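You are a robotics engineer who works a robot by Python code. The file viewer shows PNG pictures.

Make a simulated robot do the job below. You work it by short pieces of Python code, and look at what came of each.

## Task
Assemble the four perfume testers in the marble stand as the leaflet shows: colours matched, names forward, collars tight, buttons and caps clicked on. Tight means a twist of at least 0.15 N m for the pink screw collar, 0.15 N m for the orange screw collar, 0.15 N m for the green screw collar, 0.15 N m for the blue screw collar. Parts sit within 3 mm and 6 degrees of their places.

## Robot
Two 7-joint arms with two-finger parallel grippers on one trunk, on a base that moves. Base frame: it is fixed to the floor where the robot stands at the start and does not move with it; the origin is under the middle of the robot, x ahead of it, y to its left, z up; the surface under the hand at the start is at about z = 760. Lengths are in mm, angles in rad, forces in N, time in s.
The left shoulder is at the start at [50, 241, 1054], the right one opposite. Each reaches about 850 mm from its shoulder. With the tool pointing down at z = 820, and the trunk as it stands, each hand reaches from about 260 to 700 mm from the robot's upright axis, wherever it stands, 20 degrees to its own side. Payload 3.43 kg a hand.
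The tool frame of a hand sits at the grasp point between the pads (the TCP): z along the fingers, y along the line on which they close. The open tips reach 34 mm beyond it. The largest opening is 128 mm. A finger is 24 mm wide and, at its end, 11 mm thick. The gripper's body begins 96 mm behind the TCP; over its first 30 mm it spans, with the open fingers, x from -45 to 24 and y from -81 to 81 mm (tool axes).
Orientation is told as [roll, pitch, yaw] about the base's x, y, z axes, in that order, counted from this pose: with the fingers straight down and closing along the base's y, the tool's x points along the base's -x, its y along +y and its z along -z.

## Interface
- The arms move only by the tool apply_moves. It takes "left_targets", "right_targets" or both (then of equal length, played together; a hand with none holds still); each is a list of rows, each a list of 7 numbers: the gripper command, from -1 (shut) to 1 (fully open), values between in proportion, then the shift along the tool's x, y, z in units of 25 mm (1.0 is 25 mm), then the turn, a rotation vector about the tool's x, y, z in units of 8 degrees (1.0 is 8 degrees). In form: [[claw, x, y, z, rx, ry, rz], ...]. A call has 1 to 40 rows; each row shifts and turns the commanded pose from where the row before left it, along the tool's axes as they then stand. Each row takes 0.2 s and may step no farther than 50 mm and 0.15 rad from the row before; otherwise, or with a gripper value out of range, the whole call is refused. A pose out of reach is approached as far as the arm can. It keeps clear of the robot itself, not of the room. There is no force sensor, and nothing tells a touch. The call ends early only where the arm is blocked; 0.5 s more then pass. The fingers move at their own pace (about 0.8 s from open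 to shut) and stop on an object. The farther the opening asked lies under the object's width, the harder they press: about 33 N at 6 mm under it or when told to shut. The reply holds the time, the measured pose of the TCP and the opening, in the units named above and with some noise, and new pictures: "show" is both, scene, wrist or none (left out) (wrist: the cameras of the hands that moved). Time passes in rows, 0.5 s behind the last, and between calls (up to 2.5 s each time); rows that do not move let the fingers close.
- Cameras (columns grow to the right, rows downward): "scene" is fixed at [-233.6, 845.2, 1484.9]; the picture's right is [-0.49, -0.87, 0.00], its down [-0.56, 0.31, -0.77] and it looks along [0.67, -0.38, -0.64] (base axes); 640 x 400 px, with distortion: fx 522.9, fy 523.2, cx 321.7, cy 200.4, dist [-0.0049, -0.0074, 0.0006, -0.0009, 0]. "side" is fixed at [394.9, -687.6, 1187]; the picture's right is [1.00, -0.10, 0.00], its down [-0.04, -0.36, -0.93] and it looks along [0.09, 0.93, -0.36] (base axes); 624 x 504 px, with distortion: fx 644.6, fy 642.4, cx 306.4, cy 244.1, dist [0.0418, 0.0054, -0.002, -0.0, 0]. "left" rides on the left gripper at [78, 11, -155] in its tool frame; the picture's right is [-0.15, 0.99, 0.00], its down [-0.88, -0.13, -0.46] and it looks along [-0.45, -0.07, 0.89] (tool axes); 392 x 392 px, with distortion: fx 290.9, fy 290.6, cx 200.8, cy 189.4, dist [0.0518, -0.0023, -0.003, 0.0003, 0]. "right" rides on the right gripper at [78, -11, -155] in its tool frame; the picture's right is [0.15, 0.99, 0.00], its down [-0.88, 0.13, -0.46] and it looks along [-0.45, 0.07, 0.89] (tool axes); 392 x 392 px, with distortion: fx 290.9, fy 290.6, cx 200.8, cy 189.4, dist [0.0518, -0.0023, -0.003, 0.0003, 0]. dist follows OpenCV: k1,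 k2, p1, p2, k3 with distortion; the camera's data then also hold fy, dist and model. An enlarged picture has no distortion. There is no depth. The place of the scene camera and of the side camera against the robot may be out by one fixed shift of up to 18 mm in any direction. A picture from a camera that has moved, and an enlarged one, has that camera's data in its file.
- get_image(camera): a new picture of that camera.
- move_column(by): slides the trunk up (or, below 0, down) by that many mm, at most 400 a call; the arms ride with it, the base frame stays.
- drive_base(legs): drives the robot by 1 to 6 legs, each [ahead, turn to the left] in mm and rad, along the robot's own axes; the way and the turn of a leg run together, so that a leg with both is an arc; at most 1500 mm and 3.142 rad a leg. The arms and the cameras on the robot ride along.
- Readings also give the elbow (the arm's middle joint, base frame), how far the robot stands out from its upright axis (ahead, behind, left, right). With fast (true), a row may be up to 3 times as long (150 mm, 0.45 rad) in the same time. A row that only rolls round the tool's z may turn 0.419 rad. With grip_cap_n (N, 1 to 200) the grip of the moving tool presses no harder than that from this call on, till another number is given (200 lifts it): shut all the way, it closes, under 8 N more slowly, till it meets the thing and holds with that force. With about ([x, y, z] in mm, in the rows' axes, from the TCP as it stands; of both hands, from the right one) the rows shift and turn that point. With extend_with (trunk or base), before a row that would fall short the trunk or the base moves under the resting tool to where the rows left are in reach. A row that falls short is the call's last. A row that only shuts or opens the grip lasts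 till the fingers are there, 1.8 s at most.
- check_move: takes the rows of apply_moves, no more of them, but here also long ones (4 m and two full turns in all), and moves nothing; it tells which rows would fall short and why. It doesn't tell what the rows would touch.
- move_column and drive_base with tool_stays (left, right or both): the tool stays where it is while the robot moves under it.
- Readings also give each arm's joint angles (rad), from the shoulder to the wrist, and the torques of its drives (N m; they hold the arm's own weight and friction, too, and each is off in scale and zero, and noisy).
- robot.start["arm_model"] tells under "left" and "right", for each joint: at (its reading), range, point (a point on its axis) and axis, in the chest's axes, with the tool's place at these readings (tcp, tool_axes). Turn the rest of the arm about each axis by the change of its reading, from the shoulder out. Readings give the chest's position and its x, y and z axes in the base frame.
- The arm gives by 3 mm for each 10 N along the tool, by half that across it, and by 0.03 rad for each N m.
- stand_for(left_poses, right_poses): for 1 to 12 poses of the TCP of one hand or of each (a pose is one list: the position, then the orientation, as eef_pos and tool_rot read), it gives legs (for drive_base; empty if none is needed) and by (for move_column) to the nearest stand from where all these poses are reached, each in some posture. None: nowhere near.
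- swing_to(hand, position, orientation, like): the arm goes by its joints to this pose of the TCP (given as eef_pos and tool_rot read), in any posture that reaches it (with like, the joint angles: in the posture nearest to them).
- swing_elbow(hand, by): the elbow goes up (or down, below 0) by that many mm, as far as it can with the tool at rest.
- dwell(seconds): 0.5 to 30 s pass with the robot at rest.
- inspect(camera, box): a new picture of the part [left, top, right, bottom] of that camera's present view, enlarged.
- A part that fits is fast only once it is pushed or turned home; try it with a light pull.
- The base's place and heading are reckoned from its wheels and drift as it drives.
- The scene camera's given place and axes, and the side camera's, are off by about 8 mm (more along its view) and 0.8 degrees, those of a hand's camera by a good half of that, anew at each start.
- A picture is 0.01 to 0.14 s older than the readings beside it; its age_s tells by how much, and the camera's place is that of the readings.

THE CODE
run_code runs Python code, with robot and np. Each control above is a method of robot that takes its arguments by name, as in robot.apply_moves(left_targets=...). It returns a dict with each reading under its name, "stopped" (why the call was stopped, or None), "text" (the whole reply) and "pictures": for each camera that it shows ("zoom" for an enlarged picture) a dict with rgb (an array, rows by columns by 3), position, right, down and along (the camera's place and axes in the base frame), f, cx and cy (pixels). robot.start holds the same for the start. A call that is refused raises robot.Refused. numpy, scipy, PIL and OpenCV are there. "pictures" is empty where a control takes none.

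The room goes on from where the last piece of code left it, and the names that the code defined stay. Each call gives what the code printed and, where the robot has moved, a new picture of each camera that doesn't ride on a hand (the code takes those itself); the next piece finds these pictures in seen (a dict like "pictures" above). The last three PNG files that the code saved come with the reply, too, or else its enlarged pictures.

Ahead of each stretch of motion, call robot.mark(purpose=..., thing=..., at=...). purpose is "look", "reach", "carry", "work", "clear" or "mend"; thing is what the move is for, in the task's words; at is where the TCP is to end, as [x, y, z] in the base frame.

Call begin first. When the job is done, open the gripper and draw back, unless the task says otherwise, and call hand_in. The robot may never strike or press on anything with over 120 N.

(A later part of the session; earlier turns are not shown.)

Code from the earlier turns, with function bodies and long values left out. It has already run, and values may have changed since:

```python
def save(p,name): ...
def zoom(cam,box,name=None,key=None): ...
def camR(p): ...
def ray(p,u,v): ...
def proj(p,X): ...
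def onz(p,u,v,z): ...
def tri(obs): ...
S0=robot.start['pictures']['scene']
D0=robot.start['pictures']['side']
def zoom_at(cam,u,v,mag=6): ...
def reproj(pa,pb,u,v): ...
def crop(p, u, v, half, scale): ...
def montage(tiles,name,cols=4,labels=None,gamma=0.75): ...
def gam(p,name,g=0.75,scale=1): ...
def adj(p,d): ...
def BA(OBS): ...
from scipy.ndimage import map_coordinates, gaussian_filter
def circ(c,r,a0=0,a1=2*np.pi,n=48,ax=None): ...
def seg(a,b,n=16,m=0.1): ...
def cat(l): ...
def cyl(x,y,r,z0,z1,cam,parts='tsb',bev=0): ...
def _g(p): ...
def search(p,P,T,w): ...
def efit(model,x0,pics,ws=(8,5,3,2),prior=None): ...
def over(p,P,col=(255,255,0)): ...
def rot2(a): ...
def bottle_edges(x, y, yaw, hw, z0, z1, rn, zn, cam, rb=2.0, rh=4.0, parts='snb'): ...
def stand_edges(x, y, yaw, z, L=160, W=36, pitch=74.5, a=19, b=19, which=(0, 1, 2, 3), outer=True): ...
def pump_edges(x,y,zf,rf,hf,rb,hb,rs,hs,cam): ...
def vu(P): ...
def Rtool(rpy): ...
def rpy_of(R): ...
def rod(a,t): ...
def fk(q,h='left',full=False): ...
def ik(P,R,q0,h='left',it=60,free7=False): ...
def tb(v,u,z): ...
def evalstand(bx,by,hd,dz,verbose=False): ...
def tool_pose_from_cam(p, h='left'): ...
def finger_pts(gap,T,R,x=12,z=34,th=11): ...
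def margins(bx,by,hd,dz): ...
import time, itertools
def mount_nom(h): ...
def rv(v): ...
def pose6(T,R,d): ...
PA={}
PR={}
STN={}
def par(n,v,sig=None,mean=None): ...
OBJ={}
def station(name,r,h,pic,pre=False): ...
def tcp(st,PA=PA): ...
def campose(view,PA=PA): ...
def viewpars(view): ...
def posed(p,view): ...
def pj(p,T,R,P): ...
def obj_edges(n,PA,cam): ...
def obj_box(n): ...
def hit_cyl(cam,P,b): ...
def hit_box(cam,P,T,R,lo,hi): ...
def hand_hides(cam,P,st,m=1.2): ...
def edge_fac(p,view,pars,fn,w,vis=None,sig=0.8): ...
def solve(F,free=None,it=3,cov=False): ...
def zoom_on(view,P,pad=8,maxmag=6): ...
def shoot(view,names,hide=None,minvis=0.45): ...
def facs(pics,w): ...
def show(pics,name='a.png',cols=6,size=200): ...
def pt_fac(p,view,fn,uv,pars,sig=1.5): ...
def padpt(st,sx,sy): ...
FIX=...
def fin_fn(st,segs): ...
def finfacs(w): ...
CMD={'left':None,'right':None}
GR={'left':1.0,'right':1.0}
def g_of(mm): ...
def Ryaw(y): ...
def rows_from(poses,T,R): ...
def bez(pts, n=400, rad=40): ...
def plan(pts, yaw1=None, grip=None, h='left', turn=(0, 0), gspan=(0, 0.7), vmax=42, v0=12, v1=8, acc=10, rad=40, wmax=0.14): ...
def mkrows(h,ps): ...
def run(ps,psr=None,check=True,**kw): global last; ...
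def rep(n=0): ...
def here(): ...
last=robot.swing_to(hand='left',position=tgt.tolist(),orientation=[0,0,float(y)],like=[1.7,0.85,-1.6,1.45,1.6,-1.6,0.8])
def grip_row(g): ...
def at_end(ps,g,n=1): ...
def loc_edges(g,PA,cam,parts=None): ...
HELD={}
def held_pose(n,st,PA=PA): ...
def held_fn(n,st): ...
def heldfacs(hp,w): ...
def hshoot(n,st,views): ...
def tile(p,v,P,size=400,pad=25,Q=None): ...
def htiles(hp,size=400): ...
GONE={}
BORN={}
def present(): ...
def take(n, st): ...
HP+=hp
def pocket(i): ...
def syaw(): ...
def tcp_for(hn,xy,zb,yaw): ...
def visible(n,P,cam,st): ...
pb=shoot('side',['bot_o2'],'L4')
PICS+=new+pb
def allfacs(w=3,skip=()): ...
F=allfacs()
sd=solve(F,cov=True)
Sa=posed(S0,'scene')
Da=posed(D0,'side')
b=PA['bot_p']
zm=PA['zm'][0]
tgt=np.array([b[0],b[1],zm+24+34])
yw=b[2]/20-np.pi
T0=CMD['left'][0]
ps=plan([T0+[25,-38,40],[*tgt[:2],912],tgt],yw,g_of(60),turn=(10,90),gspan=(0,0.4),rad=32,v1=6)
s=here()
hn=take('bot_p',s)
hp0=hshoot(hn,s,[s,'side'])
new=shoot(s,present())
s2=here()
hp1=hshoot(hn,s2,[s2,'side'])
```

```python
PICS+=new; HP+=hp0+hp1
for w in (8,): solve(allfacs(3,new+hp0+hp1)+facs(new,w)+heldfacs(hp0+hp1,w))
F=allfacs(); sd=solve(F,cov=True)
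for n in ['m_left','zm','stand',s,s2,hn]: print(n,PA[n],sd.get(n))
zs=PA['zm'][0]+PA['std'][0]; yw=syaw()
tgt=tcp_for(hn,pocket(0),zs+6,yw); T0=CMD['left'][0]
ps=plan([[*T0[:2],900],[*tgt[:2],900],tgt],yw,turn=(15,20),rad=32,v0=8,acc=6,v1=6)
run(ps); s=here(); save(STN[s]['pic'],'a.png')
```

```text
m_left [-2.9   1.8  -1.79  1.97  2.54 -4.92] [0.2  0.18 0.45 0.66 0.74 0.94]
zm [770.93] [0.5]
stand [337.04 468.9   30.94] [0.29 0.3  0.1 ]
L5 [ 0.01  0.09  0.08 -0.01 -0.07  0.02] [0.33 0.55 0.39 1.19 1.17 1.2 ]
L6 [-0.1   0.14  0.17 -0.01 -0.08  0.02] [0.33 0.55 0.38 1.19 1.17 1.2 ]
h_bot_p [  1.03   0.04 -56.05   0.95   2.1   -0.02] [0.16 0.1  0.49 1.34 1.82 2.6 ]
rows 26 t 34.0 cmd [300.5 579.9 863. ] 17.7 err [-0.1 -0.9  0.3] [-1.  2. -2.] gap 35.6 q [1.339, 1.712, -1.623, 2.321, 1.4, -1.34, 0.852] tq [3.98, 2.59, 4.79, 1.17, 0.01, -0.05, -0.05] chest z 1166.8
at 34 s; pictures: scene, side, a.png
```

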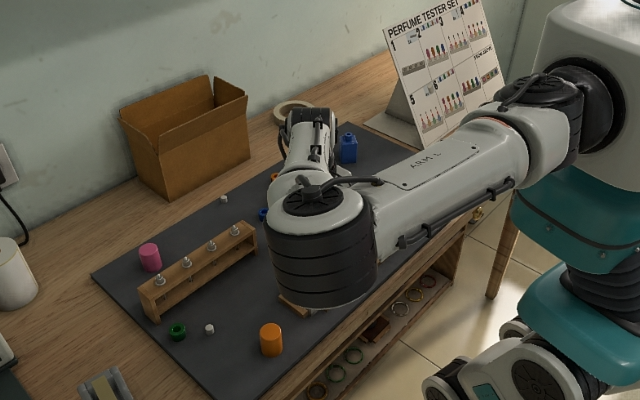

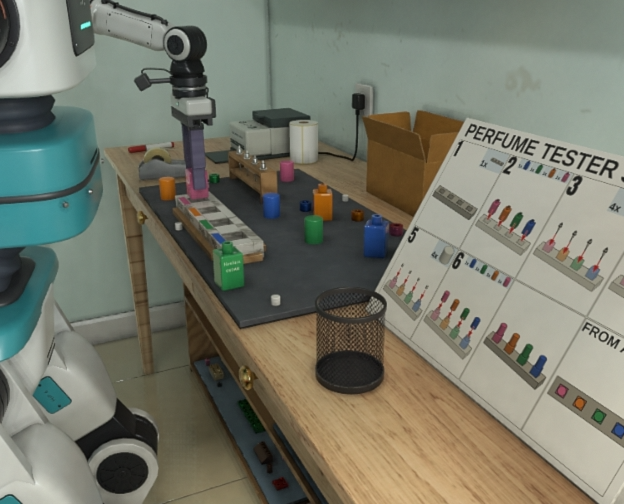

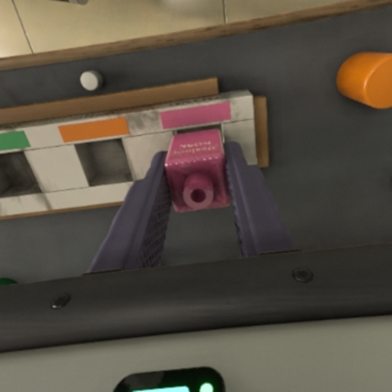

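```python
HOLD={}
def visible(n,P,cam,st):
    ok=np.ones(len(P),bool); k_=int(st[1:]) if st is not None else 0
    for k in OBJ:
        if k!=n and k!='stand' and BORN.get(k,-1)<=k_<GONE.get(k,9999): ok&=~hides(k,cam,P,n)
    if st is not None:
        ok&=~hand_hides(cam,P,st)
        if n is not None and st in HOLD:
            hn=HOLD[st]; T,U=held_pose(hn,st); g=HELD[hn]
            if g=='bot': ok&=~hit_box(cam,P,T,U,[-18.5,-18.5,0],[18.5,18.5,69])
            else:
                for r,z0,z1 in {'cap':[(17.2,0,45)],'but':[(7.2,0,13)],'col':[(12.9,0,18)],'pum':[(8.6,0,18),(4.3,-12,0),(2.2,-60,0)]}[g]: ok&=~hit_cyl(cam,P,(T[0],T[1],r,T[2]+z0,T[2]+z1))
    return ok
def hides(k,cam,P,n=None): return hit_cyl(cam,P,obj_box(k))
def update(new,hp,ws=(8,),pr=()):
    global sd,F
    PICS.extend(new); HP.extend(hp)
    old=allfacs(3,new+hp)
    for w in ws: solve(old+facs(new,w)+heldfacs(hp,w),it=2)
    Fn=facs(new,3)+heldfacs(hp,3); F=old+Fn; sd=solve(F,it=2,cov=True)
    print([(f['tag'],round(f['rms'],1),len(f['w'])) for f in Fn])
    for n in pr: print(n,PA[n],sd.get(n))
def offs(hn,s,xy,yaw=None):
    T,U=held_pose(hn,s); d=T[:2]-xy
    print('bottom',T.round(2),'offset (v,u)',(rot2(-syaw())@d).round(2),'tilt mrad',(U[:2,2]*1e3).round(1),'yaw err deg',None if yaw is None else round(np.degrees((np.arctan2(U[1,0],U[0,0])-yaw+np.pi)%(2*np.pi)-np.pi),2),'tcp-cmd',(tcp(s)[0]-STN[s]['cmd'][0]).round(2)); return T,U
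HOLD[s]=hn
new=shoot(s,present(),minvis=0.3); hp=hshoot(hn,s,[s,'side'])
update(new,hp,pr=['m_left','zm','stand',s,hn])
T,U=offs(hn,s,pocket(0),syaw())
montage(htiles(hp)+[tile(p,v,(lambda P:P[visible(n,P,campose(v)[0],st)])(obj_edges(n,PA,campose(v)[0])[0])) for p,v,n,st in new if n=='stand'][:2],'a.png',2)
```

```text
[(('L7', 'but2'), 0.8, 72), (('L7', 'cap_o'), 0.6, 52), (('L7', 'stand'), 0.4, 36), (('L7', 'stand'), 0.3, 78), (('L7', 'stand'), 0.3, 103), (('L7', 'h_bot_p'), 0.4, 93), (('side', 'h_bot_p'), 0.5, 39)]
m_left [-2.82  1.83 -1.9   1.95  2.41 -4.76] [0.19 0.18 0.44 0.63 0.7  0.9 ]
zm [770.68] [0.48]
stand [337.   468.94  30.89] [0.25 0.27 0.09]
L7 [-0.38 -0.09  0.37  0.19 -0.2   0.87] [0.31 0.3  0.24 1.01 1.   0.65]
h_bot_p [  1.15   0.02 -56.54   1.24   3.82  -0.7 ] [0.13 0.09 0.43 1.27 1.45 2.42]
bottom [301.8  579.32 806.26] offset (v,u) [ 0.02 -1.07] tilt mrad [4.7 1.7] yaw err deg -0.07 tcp-cmd [ 0.26 -0.84 -0.2 ]
at 34 s; pictures: a.png
```

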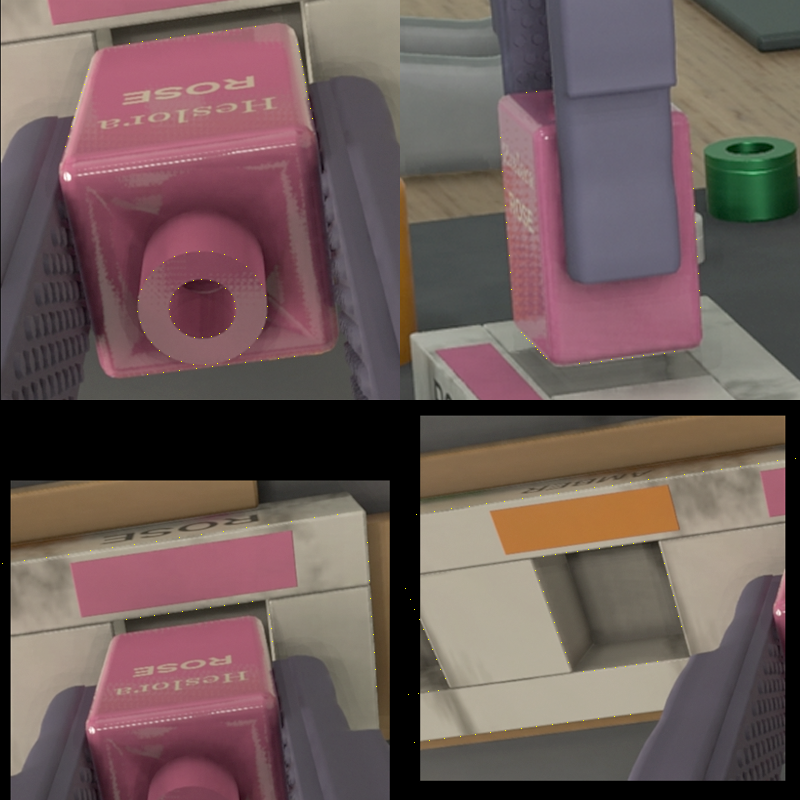

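```python
def zfloor(): return PA['zm'][0]+10
T0=CMD['left'][0]; d=0.8*(pocket(0)-T[:2]); dz=zfloor()-0.7-T[2]
ps=plan([T0+[*d,-3],T0+[*d,dz]],vmax=6,v0=3,v1=3,acc=1.5,rad=2)
run(ps); s=here(); HOLD[s]=hn
new=shoot(s,present(),minvis=0.3); hp=hshoot(hn,s,[s,'side'])
update(new,[],pr=['zm',s]); T,U=offs(hn,s,pocket(0),syaw())
montage(htiles(hp),'a.png',2)
```

```text
rows 7 t 35.6 cmd [300.2 580.7 836.7] 17.7 err [-0.4 -0.1 -0.1] [-1.  2. -2.] gap 35.6 q [1.285, 1.684, -1.67, 2.29, 1.337, -1.262, 0.864] tq [3.96, 2.8, 4.58, 1.18, -0.04, 0.02, 0.0] chest z 1166.8
[(('L8', 'but2'), 1.0, 72), (('L8', 'stand'), 0.4, 30), (('L8', 'stand'), 0.3, 82)]
zm [770.63] [0.47]
L8 [ 0.38 -0.34 -0.01 -0.04  0.04 -0.47] [0.28 0.27 0.28 1.14 1.09 0.77]
bottom [301.85 580.93 780.  ] offset (v,u) [0.64 0.35] tilt mrad [5.1 2.3] yaw err deg -0.13 tcp-cmd [ 0.61 -0.01 -0.17]
at 36 s; pictures: scene, side, a.png
```

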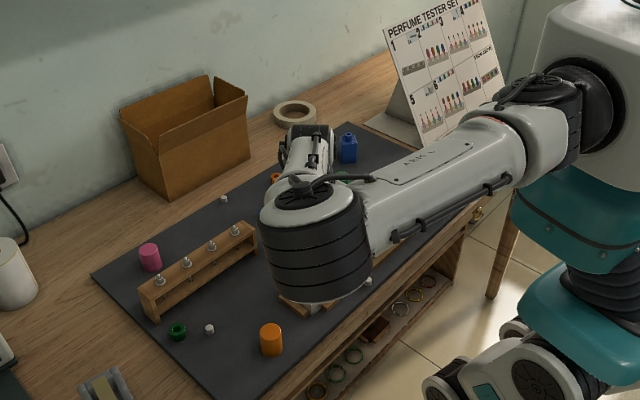

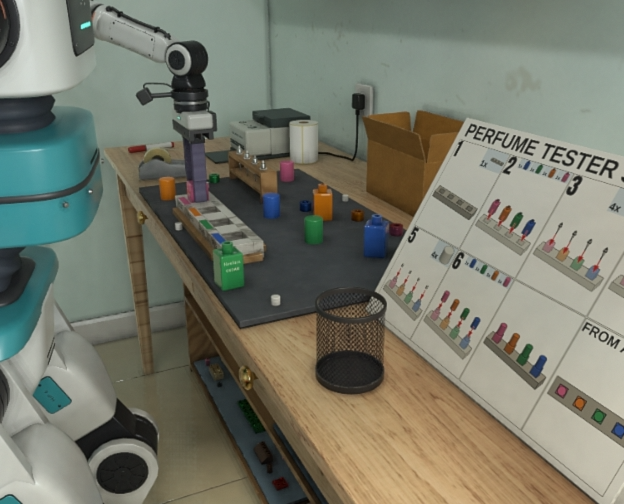

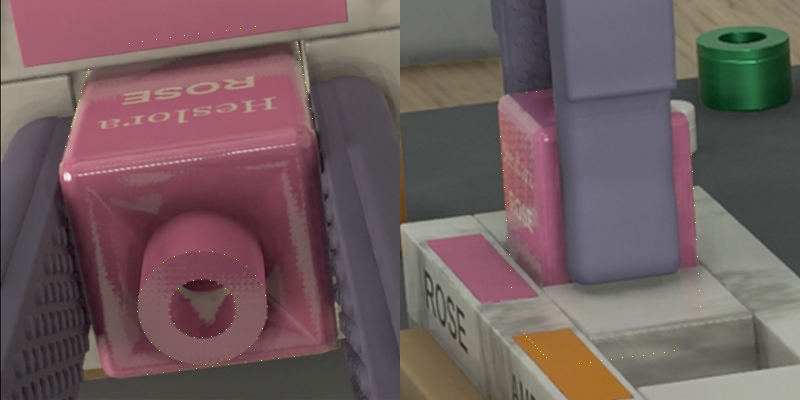

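```python
T0=CMD['left'][0]
robot.mark(purpose='clear',thing='pink bottle',at=(T0+[0,0,62]).tolist())
GR_open=g_of(56); ps=grip_row(GR_open); GR['left']=GR_open
ps+=plan([T0+[0,0,62]],vmax=25,v0=10,v1=16,acc=8)
run(ps); s=here()
# seated bottles: x, y, yaw; floor height shared
par('zf',[780.],1.5)
_oe=obj_edges; _ob=obj_box
def obj_edges(n,PA,cam):
    if n[:3]=='sb_':
        d=PA['bot']; x=PA[n]; z=PA['zf'][0]
        P,T=bottle_edges(x[0],x[1],x[2]/20,d[0],z+22,z+d[1],d[2],z+d[3],cam,rh=d[4],parts='sn'); return P,T
    return _oe(n,PA,cam)
def obj_box(n):
    if n[:3]=='sb_': return PA[n][0],PA[n][1],23,800,PA['zf'][0]+69
    return _ob(n)
def hides(k,cam,P,n=None):
    if OBJ[k]=='bot':
        x=PA[k]; z=PA['zf'][0] if k[:3]=='sb_' else PA['zm'][0]
        return hit_box(cam,P,np.r_[x[:2],z],rv(np.array([0,0,x[2]/20])),[-18.7,-18.7,0],[18.7,18.7,56.5])|hit_cyl(cam,P,(x[0],x[1],9.3,z+56,z+69.5))
    return hit_cyl(cam,P,obj_box(k))
def facs(pics,w):
    F=[]
    for p,view,n,st in pics:
        f=edge_fac(p,view,[n,OBJ[n],'zf' if n[:3] in('sb_','sp_','sc_') else 'zm'],lambda PA,cam,n=n:obj_edges(n,PA,cam),w,lambda P,cam,n=n,st=st:visible(n,P,cam,st))
        if f: f['tag']=(view,n); F.append(f)
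    return F
PK={'p':0,'o':1,'g':2,'b':3}
def seat(c,s):
    n='sb_'+c; OBJ[n]='bot'; BORN[n]=int(s[1:]); par(n,[*pocket(PK[c]),syaw()*20],[2,2,1.5]); return n
n=seat('p',s)
new=shoot(s,present(),minvis=0.3)+shoot('side',[n],s)
update(new,[],pr=['zm','zf',n]); print(rot2(-syaw())@(PA[n][:2]-pocket(0)),np.degrees(PA[n][2]/20-syaw()))
show([p for p in new if p[2]==n],cols=2,size=400)
```

```text
rows 6 t 37.7 cmd [300.2 580.7 898.7] 17.7 err [ 0.9 -0.5  2.1] [-1.  2. -2.] gap 55.6 q [1.37, 1.74, -1.51, 2.342, 1.501, -1.449, 0.831] tq [4.0, 2.1, 4.67, 0.13, 0.1, -0.09, -0.07] chest z 1166.8
[(('L9', 'but2'), 0.8, 72), (('L9', 'but3'), 0.5, 72), (('L9', 'cap_g'), 0.2, 24), (('L9', 'cap_o'), 0.6, 72), (('L9', 'stand'), 0.5, 45), (('L9', 'stand'), 0.3, 72), (('L9', 'stand'), 0.4, 109), (('L9', 'sb_p'), 0.5, 96), (('side', 'sb_p'), 0.2, 78)]
zm [770.72] [0.44]
zf [778.84] [0.45]
sb_p [301.79 580.99   6.17] [0.25 0.25 0.13]
[0.64 0.38] -0.02305124673289563
at 38 s; pictures: scene, side, a.png
```

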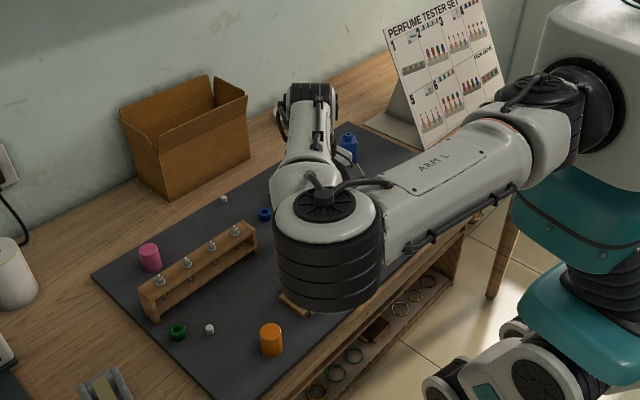

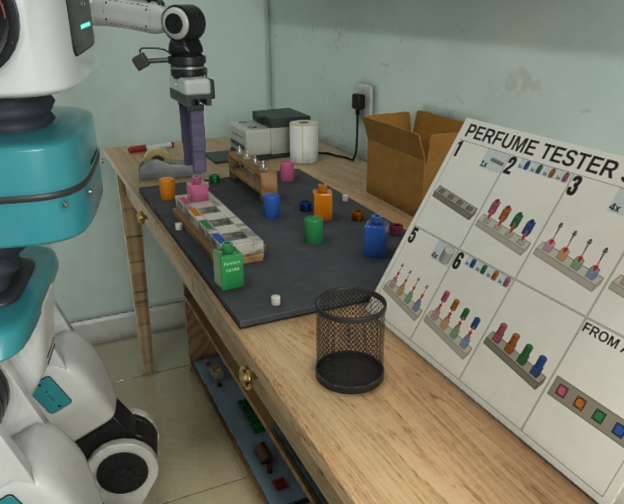

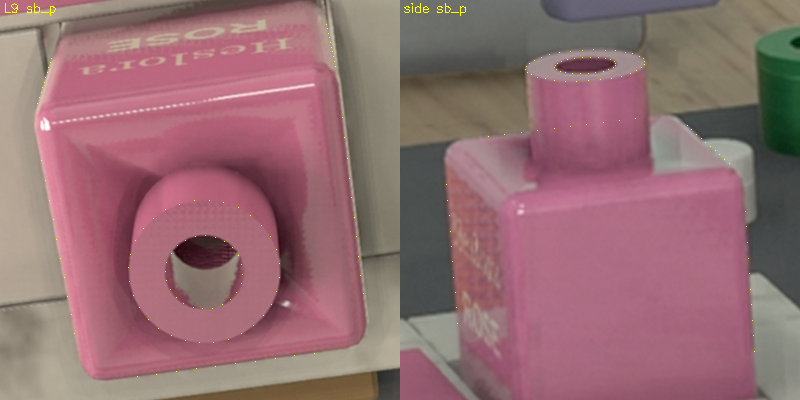

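```python
def zfloor(): return PA['zf'][0]
def pick_bottle(n,yw,name,purpose='reach',via=()):
    global s,hn
    b=PA[n]; tgt=np.array([b[0],b[1],PA['zm'][0]+26.5+34]); T0=CMD['left'][0]
    ps=plan([*via,[*tgt[:2],908],tgt],yw,g_of(58) if GR['left']<g_of(50) else None,turn=(0,85),gspan=(0,0.4),rad=32,v0=16,v1=6)
    robot.mark(purpose=purpose,thing=name,at=tgt.tolist())
    run(at_end(ps,-1,4)); s=here(); hn=take(n,s); HOLD[s]=hn
pick_bottle('bot_o2',PA['bot_o2'][2]/20,'orange bottle','mend')
hp=hshoot(hn,s,[s,'side','scene']); new=shoot(s,present())
update(new,hp[:2],pr=['zm',hn])
montage(htiles(hp),'a.png',3)
```

```text
rows 16 t 41.6 cmd [544.9 514.7 831.2] -3.7 err [-0.1  0.   0.2] [0. 4. 3.] gap 35.7 q [1.386, 0.867, -1.607, 1.475, 1.47, -1.386, 0.473] tq [14.33, 1.13, 5.36, 0.48, 0.06, -0.09, -0.02] chest z 1164.8
[(('L10', 'but4'), 0.6, 72), (('L10', 'cap_g'), 0.6, 47), (('L10', 'col_b'), 0.8, 90), (('L10', 'col_o'), 0.6, 76), (('L10', 'h_bot_o2'), 0.4, 93), (('side', 'h_bot_o2'), 0.4, 28)]
zm [770.74] [0.43]
h_bot_o2 [ -0.68   0.01 -59.43   1.05  -3.77   0.83] [0.15 0.1  0.42 1.72 2.15 2.61]
at 42 s; pictures: scene, side, a.png
```

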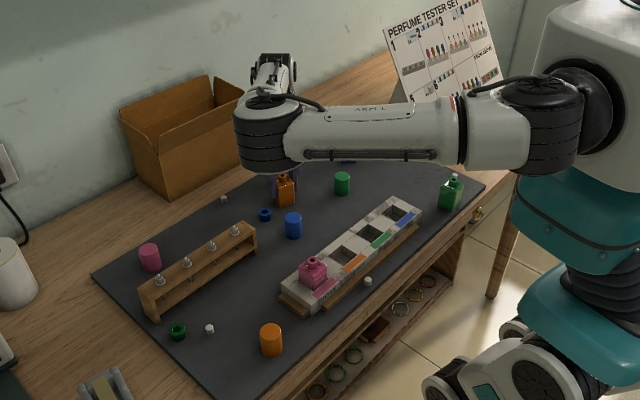

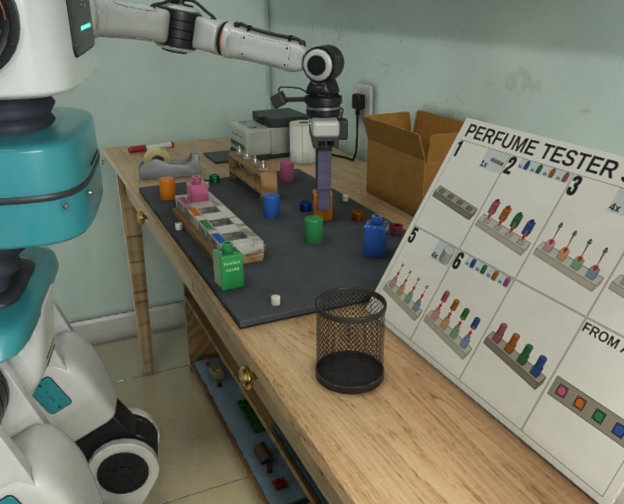

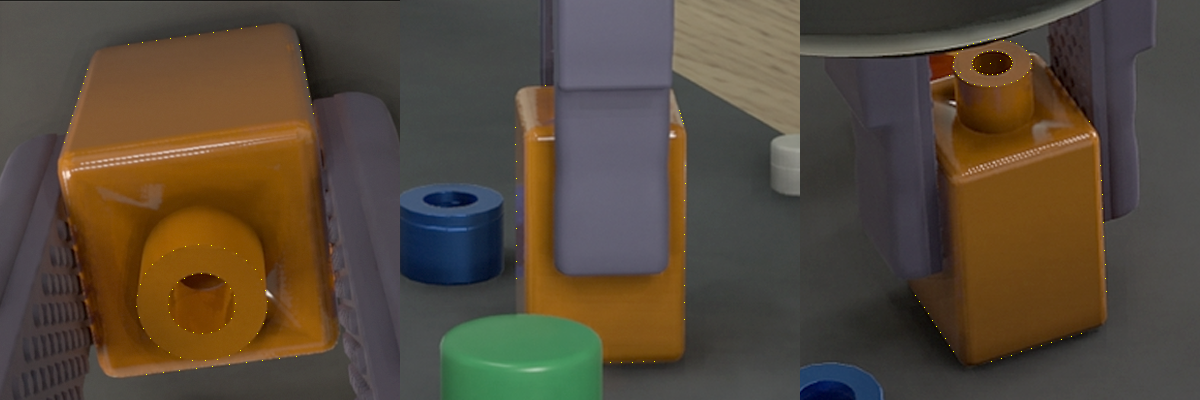

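```python
def slid(hn,s):
    # fit the held part again from the hand camera alone; gives the change in mm
    hp=hshoot(hn,s,[s]); x0=PA[hn].copy(); pr0=PR[hn]; PR[hn]=(x0.copy(),np.array([2,.5,2,2,5,2.]))
    for w in (14,6,3): Fh=heldfacs(hp,w); solve(Fh,free=[hn],it=2)
    d=PA[hn]-x0; PA[hn]=x0; PR[hn]=pr0; print('slid',d[:3].round(2),Fh[0]['rms'],len(Fh[0]['w'])); return np.linalg.norm(d[:3])
def carry_bottle(c,yw,name,ztrav=912):
    global s
    zs=PA['zm'][0]+PA['std'][0]; tgt=tcp_for(hn,pocket(PK[c]),zs+6,yw); T0=CMD['left'][0]
    ps=plan([[*T0[:2],ztrav],[*tgt[:2],ztrav],tgt],yw,turn=(15,45),rad=30,v0=6,acc=5,v1=6)
    run(ps); s=here(); HOLD[s]=hn
    new=shoot(s,present(),minvis=0.3); hp=hshoot(hn,s,[s,'side'])
    update(new,hp,pr=['zm',s,hn]); T,U=offs(hn,s,pocket(PK[c]),yw)
    montage(htiles(hp)+[tile(p,v,(lambda P:P[visible(n,P,campose(v)[0],st)])(obj_edges(n,PA,campose(v)[0])[0])) for p,v,n,st in new if n=='stand'][:2],'a.png',2)
    return T
robot.mark(purpose='carry',thing='orange bottle',at=[*pocket(1),838])
run(plan([CMD['left'][0]+[0,0,14]],vmax=6,v0=4,v1=6,acc=3)); s=here(); HOLD[s]=hn
if slid(hn,s)<1 and last['left_finger_gap']>33: T=carry_bottle('o',syaw()-np.pi,'orange bottle')
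```

```text
rows 3 t 42.5 cmd [544.9 514.7 845.2] -3.7 err [-1.3  1.4 -0.3] [0. 4. 3.] gap 35.7 q [1.408, 0.88, -1.593, 1.492, 1.478, -1.417, 0.476] tq [14.92, 0.97, 5.98, 0.34, 0.07, -0.13, -0.06] chest z 1164.8
slid [-0.1   0.05  0.26] 0.30974830217128935 94
rows 27 t 48.3 cmd [324.3 506.  866.3] -162.3 err [ 1.7 -0.3  1.1] [ 0. -1.  3.] gap 35.7 q [1.346, 1.459, -1.604, 2.382, 1.367, -1.414, -1.974] tq [6.24, 2.2, 4.49, 1.05, -0.01, 0.04, -0.05] chest z 1166.7
[(('L12', 'stand'), 0.3, 47), (('L12', 'stand'), 0.3, 28), (('L12', 'stand'), 0.4, 70), (('L12', 'sb_p'), 0.3, 81), (('L12', 'h_bot_o2'), 0.4, 94), (('side', 'h_bot_o2'), 0.6, 43)]
zm [770.73] [0.43]
L12 [-0.07 -0.19 -0.02  0.06 -0.08  0.51] [0.25 0.24 0.21 0.94 1.05 0.65]
h_bot_o2 [ -0.72   0.02 -59.44   1.1   -3.36   0.19] [0.13 0.09 0.4  1.44 1.62 2.42]
bottom [326.47 505.84 807.62] offset (v,u) [ 1.28 -0.78] tilt mrad [3.6 2.5] yaw err deg 0.16 tcp-cmd [ 1.47 -0.33  0.72]
at 48 s; pictures: scene, side, a.png
```

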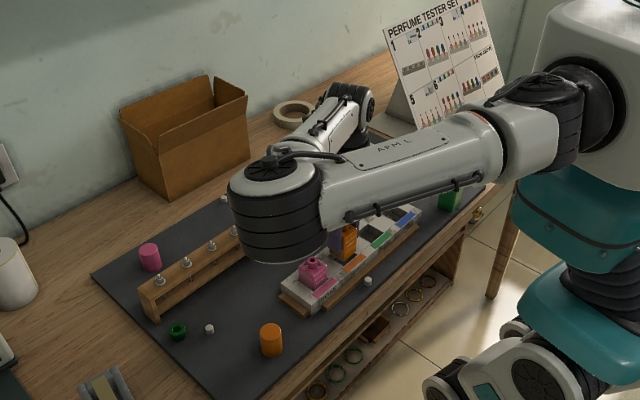

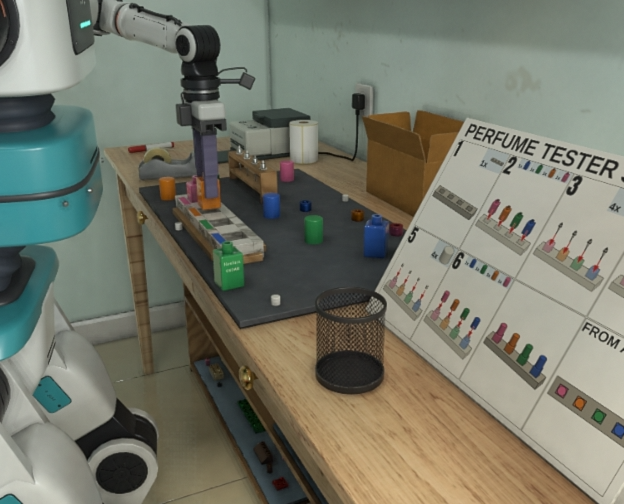

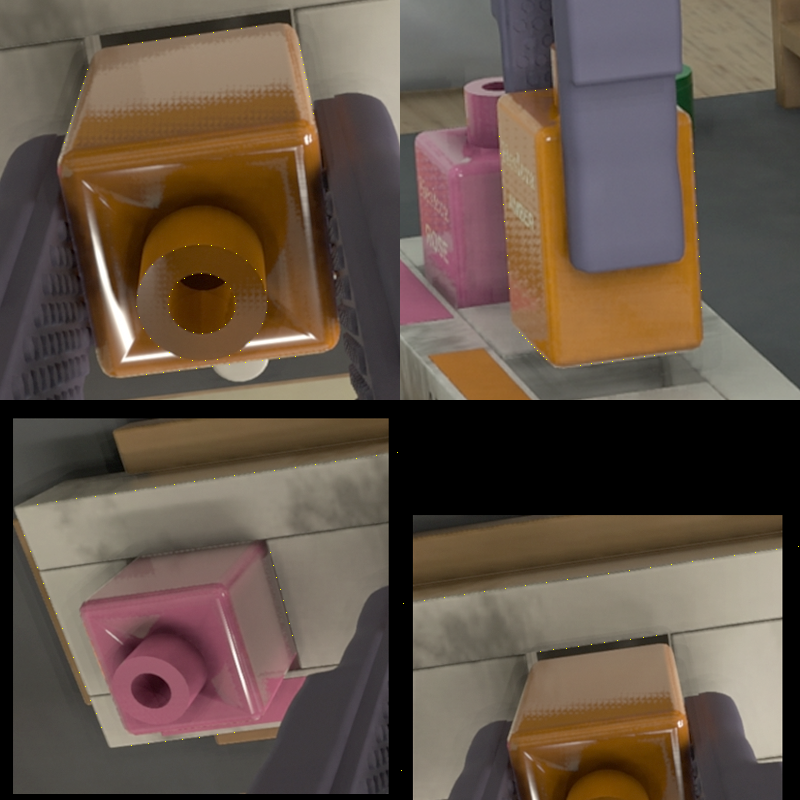

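```python
def look(hn,names=None,side=True,usehp=True):
    global s,new,hp
    s=here(); HOLD[s]=hn
    new=shoot(s,names or present(),minvis=0.3); hp=hshoot(hn,s,[s,'side'] if side else [s]); update(new,hp if usehp else [])
T0=CMD['left'][0]; d=0.8*(pocket(1)-T[:2]); zs=PA['zm'][0]+PA['std'][0]
run(plan([T0+[*d,zs+1.8-T[2]]],vmax=3,v0=3,v1=3,acc=1.5))
look(hn,usehp=False); T,U=offs(hn,s,pocket(1),syaw()-np.pi)
```

```text
rows 3 t 49.4 cmd [323.2 506.3 861.4] -162.3 err [1.  0.4 0.6] [2. 0. 3.] gap 35.7 q [1.335, 1.466, -1.613, 2.382, 1.351, -1.398, -1.976] tq [5.59, 1.16, 4.55, 1.64, -0.07, 0.01, 0.03] chest z 1166.7
[(('L13', 'stand'), 0.4, 47), (('L13', 'stand'), 0.4, 30), (('L13', 'stand'), 0.4, 71), (('L13', 'sb_p'), 0.4, 72)]
bottom [324.82 507.11 803.02] offset (v,u) [0.12 1.01] tilt mrad [1.9 4.1] yaw err deg 0.23 tcp-cmd [0.9  0.75 1.06]
at 49 s; pictures: scene, side, 286_zoom.png, 287_zoom.png, 288_zoom.png
```

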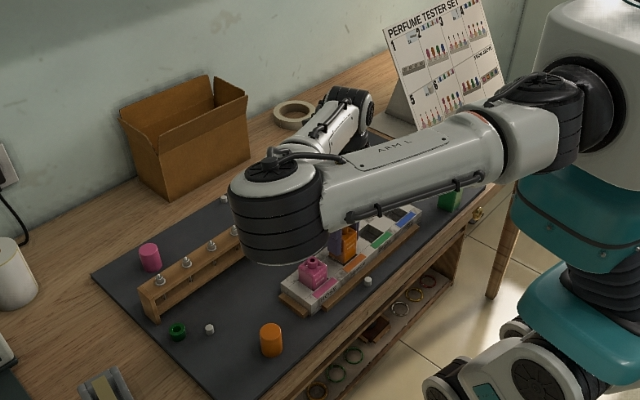

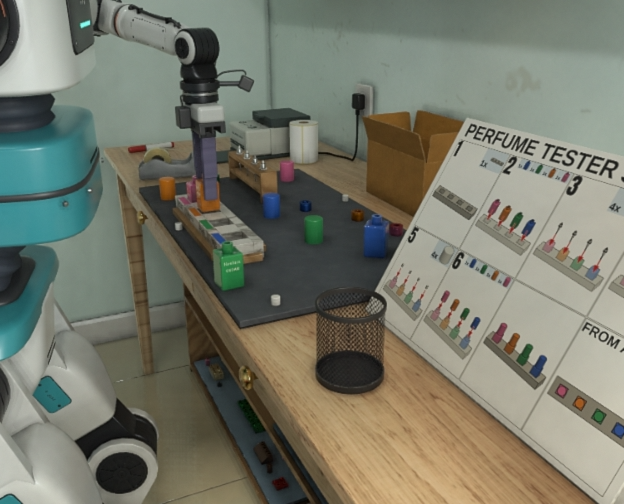

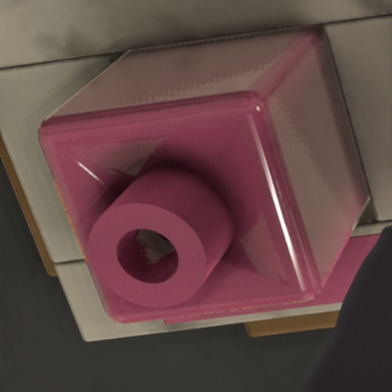

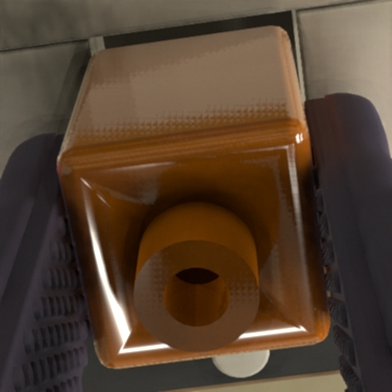

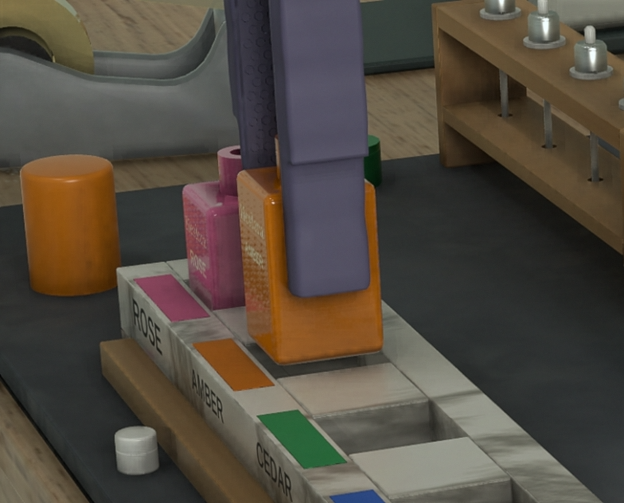

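```python
def lower_bottle(c,T,k=0.6):
    T0=CMD['left'][0]; d=k*(pocket(PK[c])-T[:2]); dz=zfloor()-0.3-T[2]
    run(plan([T0+[*d,-1.2],T0+[*d,dz]],vmax=6,v0=2,v1=3,acc=1.2,rad=1))
    look(hn,usehp=False); T,U=offs(hn,s,pocket(PK[c])); print('floor',zfloor()); montage(htiles(hp),'a.png',2); return T
T=lower_bottle('o',T)
```

```text
rows 8 t 51.2 cmd [323.3 505.7 836.9] -162.3 err [0.2 0.3 2.4] [0. 0. 1.] gap 35.7 q [1.299, 1.435, -1.684, 2.353, 1.269, -1.33, -1.957] tq [5.15, 2.17, 3.87, 1.48, -0.14, 0.26, 0.02] chest z 1172.0
[(('L14', 'but2'), 0.4, 23), (('L14', 'stand'), 0.3, 41), (('L14', 'stand'), 0.7, 24), (('L14', 'stand'), 0.4, 71), (('L14', 'sb_p'), 0.5, 82)]
bottom [324.91 505.5  778.69] offset (v,u) [-0.33 -0.55] tilt mrad [2.1 2.1] yaw err deg None tcp-cmd [ 0.9  -0.38  1.31]
floor 778.7535909539278
at 51 s; pictures: scene, side, a.png
```

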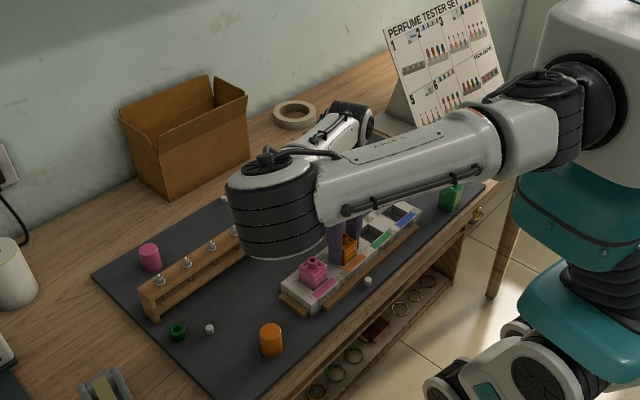

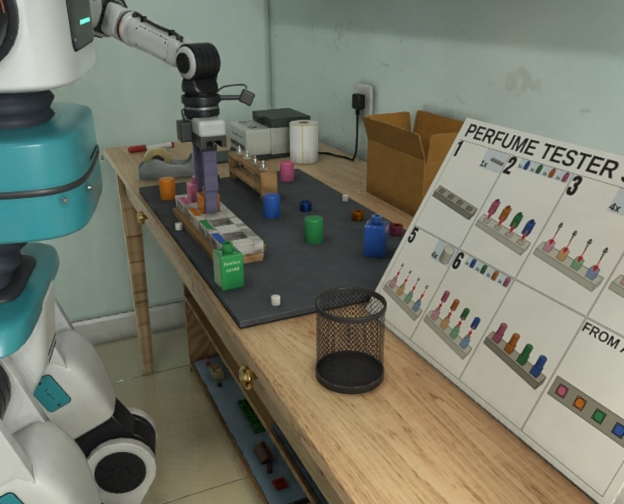

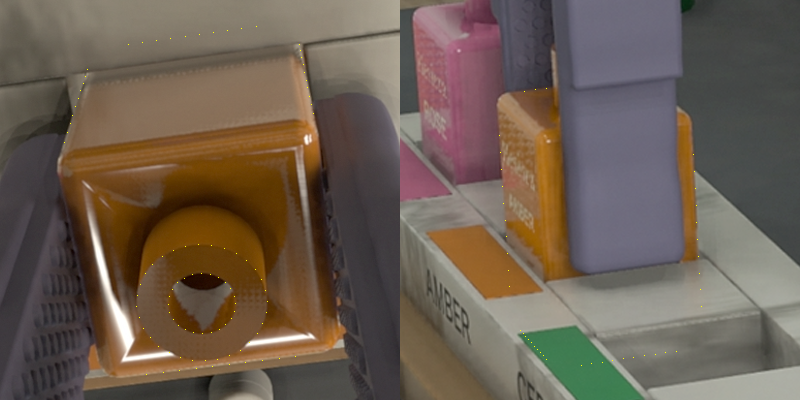

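```python
def release(name,op,rise,vmax=25):
    T0=CMD['left'][0]; robot.mark(purpose='clear',thing=name,at=(T0+[0,0,rise]).tolist())
    g=g_of(op); ps=grip_row(g); GR['left']=g
    run(ps+plan([T0+[0,0,rise]],vmax=vmax,v0=10,v1=16,acc=8))
def leave_bottle(c,name):
    global s
    release(name,56,62); s=here(); n=seat(c,s)
    new=shoot(s,present(),minvis=0.3)+shoot('side',[n],s,0.3)
    update(new,[],pr=['zf',n]); print('seat off',rot2(-syaw())@(PA[n][:2]-pocket(PK[c])),np.degrees(PA[n][2]/20-syaw()))
    show([p for p in new if p[2]==n],'b.png',cols=2,size=400)
leave_bottle('o','orange bottle')
pick_bottle('bot_b',PA['bot_b'][2]/20-np.pi,'blue bottle')
hp=hshoot(hn,s,[s,'side']); new=shoot(s,present()); update(new,hp,pr=['zm',hn]); montage(htiles(hp),'a.png',2)
```

```text
rows 6 t 53.3 cmd [323.3 505.7 898.9] -162.3 err [ 0.  -0.9  1.6] [-1.  2.  3.] gap 55.8 q [1.408, 1.48, -1.552, 2.414, 1.452, -1.485, -1.976] tq [6.02, 0.66, 4.45, 0.2, 0.02, -0.08, 0.02] chest z 1171.9
[(('L15', 'but2'), 0.8, 72), (('L15', 'stand'), 0.3, 44), (('L15', 'stand'), 0.4, 42), (('L15', 'stand'), 0.4, 68), (('L15', 'stand'), 0.4, 90), (('L15', 'sb_p'), 0.2, 78), (('L15', 'sb_o'), 0.4, 105), (('side', 'sb_o'), 0.3, 82)]
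zf [778.72] [0.42]
sb_o [324.94 505.6    6.04] [0.18 0.19 0.11]
seat off [-0.26 -0.43] -0.3989924494830645
rows 18 t 57.8 cmd [608.7 316.6 831.1] -112.6 err [ 0.8 -1.5  2.3] [ 0. -3.  1.] gap 35.7 q [1.389, 0.305, -1.593, 1.134, 1.445, -1.428, -1.208] tq [17.41, -0.4, 4.91, 0.49, -0.08, 0.04, -0.03] chest z 1168.0
[(('L16', 'cap_g'), 0.5, 50), (('L16', 'h_bot_b'), 0.7, 51), (('side', 'h_bot_b'), 0.4, 91)]
zm [770.52] [0.41]
h_bot_b [  0.18  -0.01 -62.37  -0.11 -10.48  -0.33] [0.2  0.09 0.46 1.59 4.51 2.74]
at 58 s; pictures: scene, side, b.png, a.png
```

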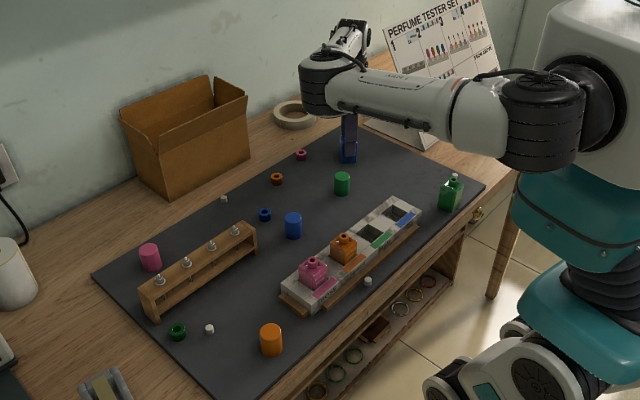

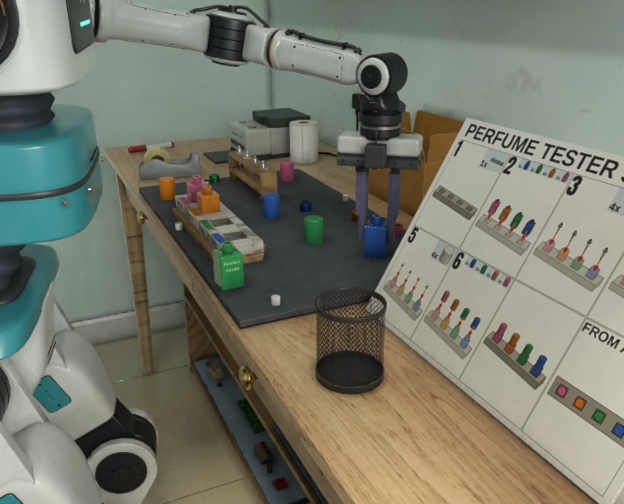

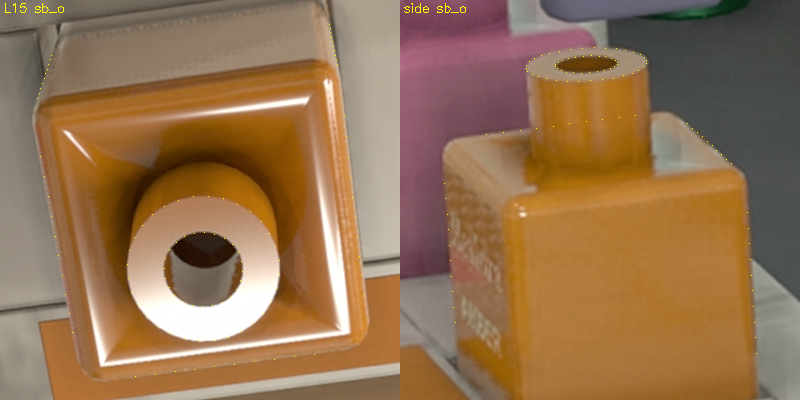

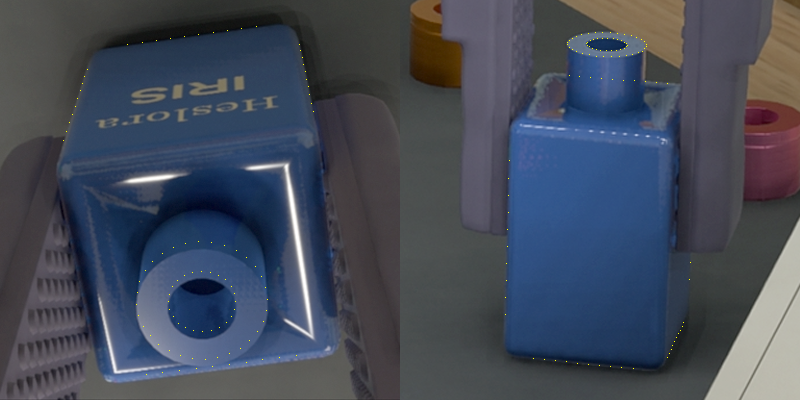

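```python
def score(p,view,P,T,vis=None):
    q=posed(p,view); im=_g(p); H,W=im.shape[:2]
    if vis is not None: P,T=P[vis],T[vis]
    uv=proj(q,P); t=proj(q,P+0.1*T)-uv; t/=np.linalg.norm(t,axis=1)[:,None]+1e-12; n=np.stack([-t[:,1],t[:,0]],1)
    f=lambda q:np.stack([map_coordinates(im[...,c],[q[:,1],q[:,0]],order=1,mode='nearest') for c in range(3)],-1)
    return np.minimum(np.linalg.norm(f(uv+1.5*n)-f(uv-1.5*n),axis=1),18).sum()
def coarse_held(hp,grid):
    n,st=hp[0][2:]; x0=PA[n].copy(); best=None; pre=[]
    for p,v,_,st in hp:
        cam=campose(v)[0]; fn=held_fn(n,st); pre.append((p,v,cam,fn,visible(None,fn(PA,cam)[0],cam,st)))
    for d in itertools.product(*grid.values()):
        PA[n]=x0.copy(); PA[n][list(grid)]+=d; sc=sum(score(p,v,*fn(PA,cam),vis) for p,v,cam,fn,vis in pre)
        if best is None or sc>best[0]: best=(sc,PA[n].copy())
    PA[n]=best[1]; return best[1]-x0
def update(new,hp,ws=(8,),pr=(),co=True):
    global sd,F
    PICS.extend(p for p in new if not any(p is q for q in PICS)); HP.extend(p for p in hp if not any(p is q for q in HP))
    old=allfacs(3,new+hp)
    if hp and co: coarse_held(hp[:1],{0:np.arange(-2.4,2.5,.2),1:np.arange(-.4,.5,.2),2:[-1.5,0,1.5]})
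    for w in ws: solve(old+facs(new,w)+heldfacs(hp,min(w,5)),it=2)
    Fn=facs(new,3)+heldfacs(hp,3); F=old+Fn; sd=solve(F,it=2,cov=True)
    print([(f['tag'],round(f['rms'],1),len(f['w'])) for f in Fn])
    for n in pr: print(n,PA[n],sd.get(n))
PA[hn][3:]=0
update(new,hp,pr=['zm',s,hn]); montage(htiles(hp),'a.png',2)
```

```text
[(('L16', 'cap_g'), 0.5, 49), (('L16', 'h_bot_b'), 0.4, 94), (('side', 'h_bot_b'), 0.4, 91)]
zm [770.53] [0.41]
L16 [-0.6   0.93 -0.34  0.49  0.56 -0.11] [0.27 0.3  0.32 1.12 1.07 1.14]
h_bot_b [  0.13  -0.04 -61.95   0.9    2.77  -0.14] [0.17 0.1  0.45 1.55 2.14 2.74]
at 58 s; pictures: a.png
```

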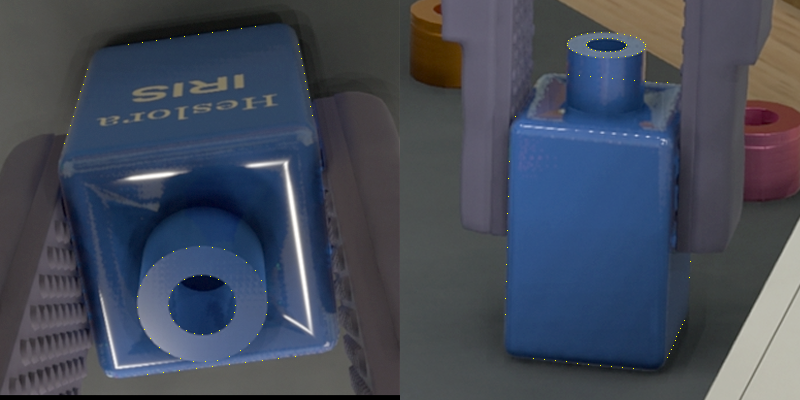

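```python
def carry_bottle(c,yw,name,ztrav=908,hov=3.5):
    global s
    zs=PA['zm'][0]+PA['std'][0]; tgt=tcp_for(hn,pocket(PK[c]),zs+hov,yw); T0=CMD['left'][0]
    robot.mark(purpose='carry',thing=name,at=(tgt-[0,0,22+hov]).tolist())
    run(plan([[*T0[:2],ztrav],[*tgt[:2],ztrav],tgt],yw,turn=(22,40),rad=28,v0=4,acc=4,v1=4))
    if last['left_finger_gap']<33: print('LOST'); return None
    look(hn); T,U=offs(hn,s,pocket(PK[c]),yw)
    montage(htiles(hp)+[tile(p,v,(lambda P:P[visible(n,P,campose(v)[0],st)])(obj_edges(n,PA,campose(v)[0])[0])) for p,v,n,st in new if n=='stand'][-2:],'a.png',2)
    return T
T=carry_bottle('b',syaw(),'blue bottle')
```

```text
rows 25 t 63.1 cmd [372.3 357.5 866.2] 17.7 err [0.8 2.1 0.8] [-2.  2.  0.] gap 35.7 q [1.363, 0.857, -1.602, 2.267, 1.346, -1.511, 1.642] tq [10.72, 0.44, 5.0, 1.62, 0.01, 0.02, -0.02] chest z 1169.4
[(('L17', 'bot_g'), 0.6, 40), (('L17', 'stand'), 0.4, 70), (('L17', 'stand'), 0.6, 33), (('L17', 'h_bot_b'), 0.4, 91), (('side', 'h_bot_b'), 0.5, 41)]
bottom [373.18 358.28 804.7 ] offset (v,u) [0.9  0.44] tilt mrad [4.1 1.2] yaw err deg 0.06 tcp-cmd [1.   0.91 0.1 ]
at 63 s; pictures: scene, side, a.png
```

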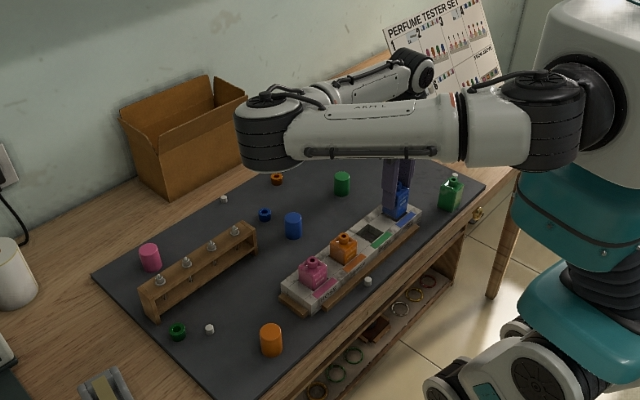

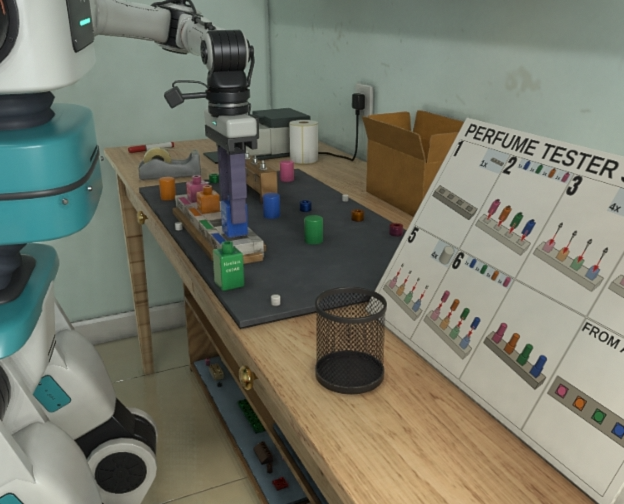

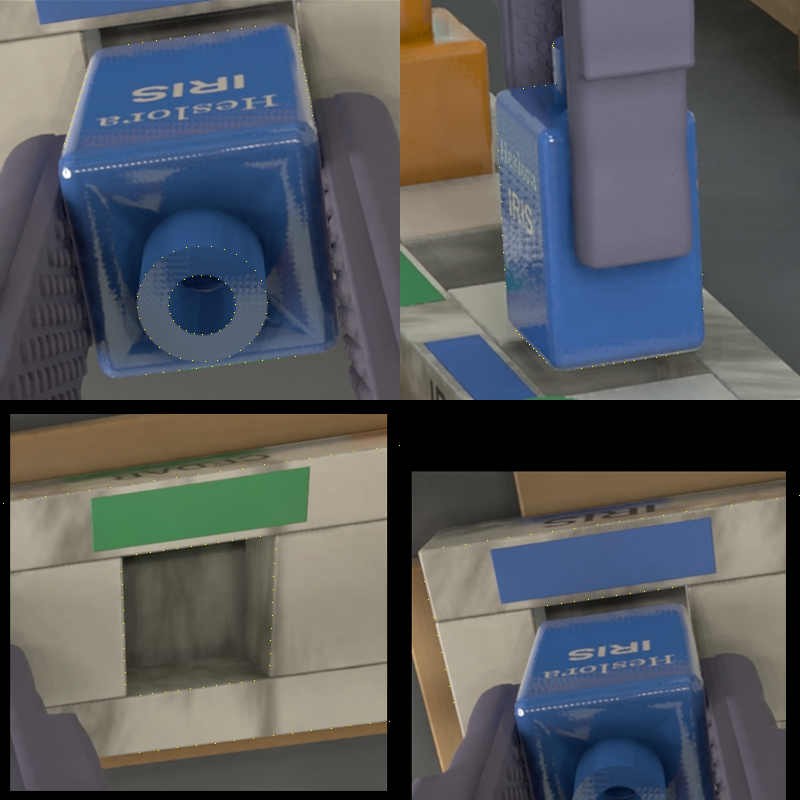

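```python
T=lower_bottle('b',T,0.8)
```

```text
rows 8 t 65.0 cmd [371.7 356.9 839.9] 17.7 err [0.8 0.5 1.1] [-2.  2. -1.] gap 35.7 q [1.307, 0.848, -1.637, 2.241, 1.271, -1.473, 1.639] tq [11.16, 0.32, 5.01, 1.76, 0.04, -0.12, 0.03] chest z 1169.4
[(('L18', 'stand'), 0.5, 71), (('L18', 'stand'), 0.4, 33)]
bottom [372.6  357.6  778.77] offset (v,u) [ 0.17 -0.02] tilt mrad [4.4 1.9] yaw err deg None tcp-cmd [0.98 0.83 0.49]
floor 778.7162999136734
at 65 s; pictures: scene, side, a.png
```

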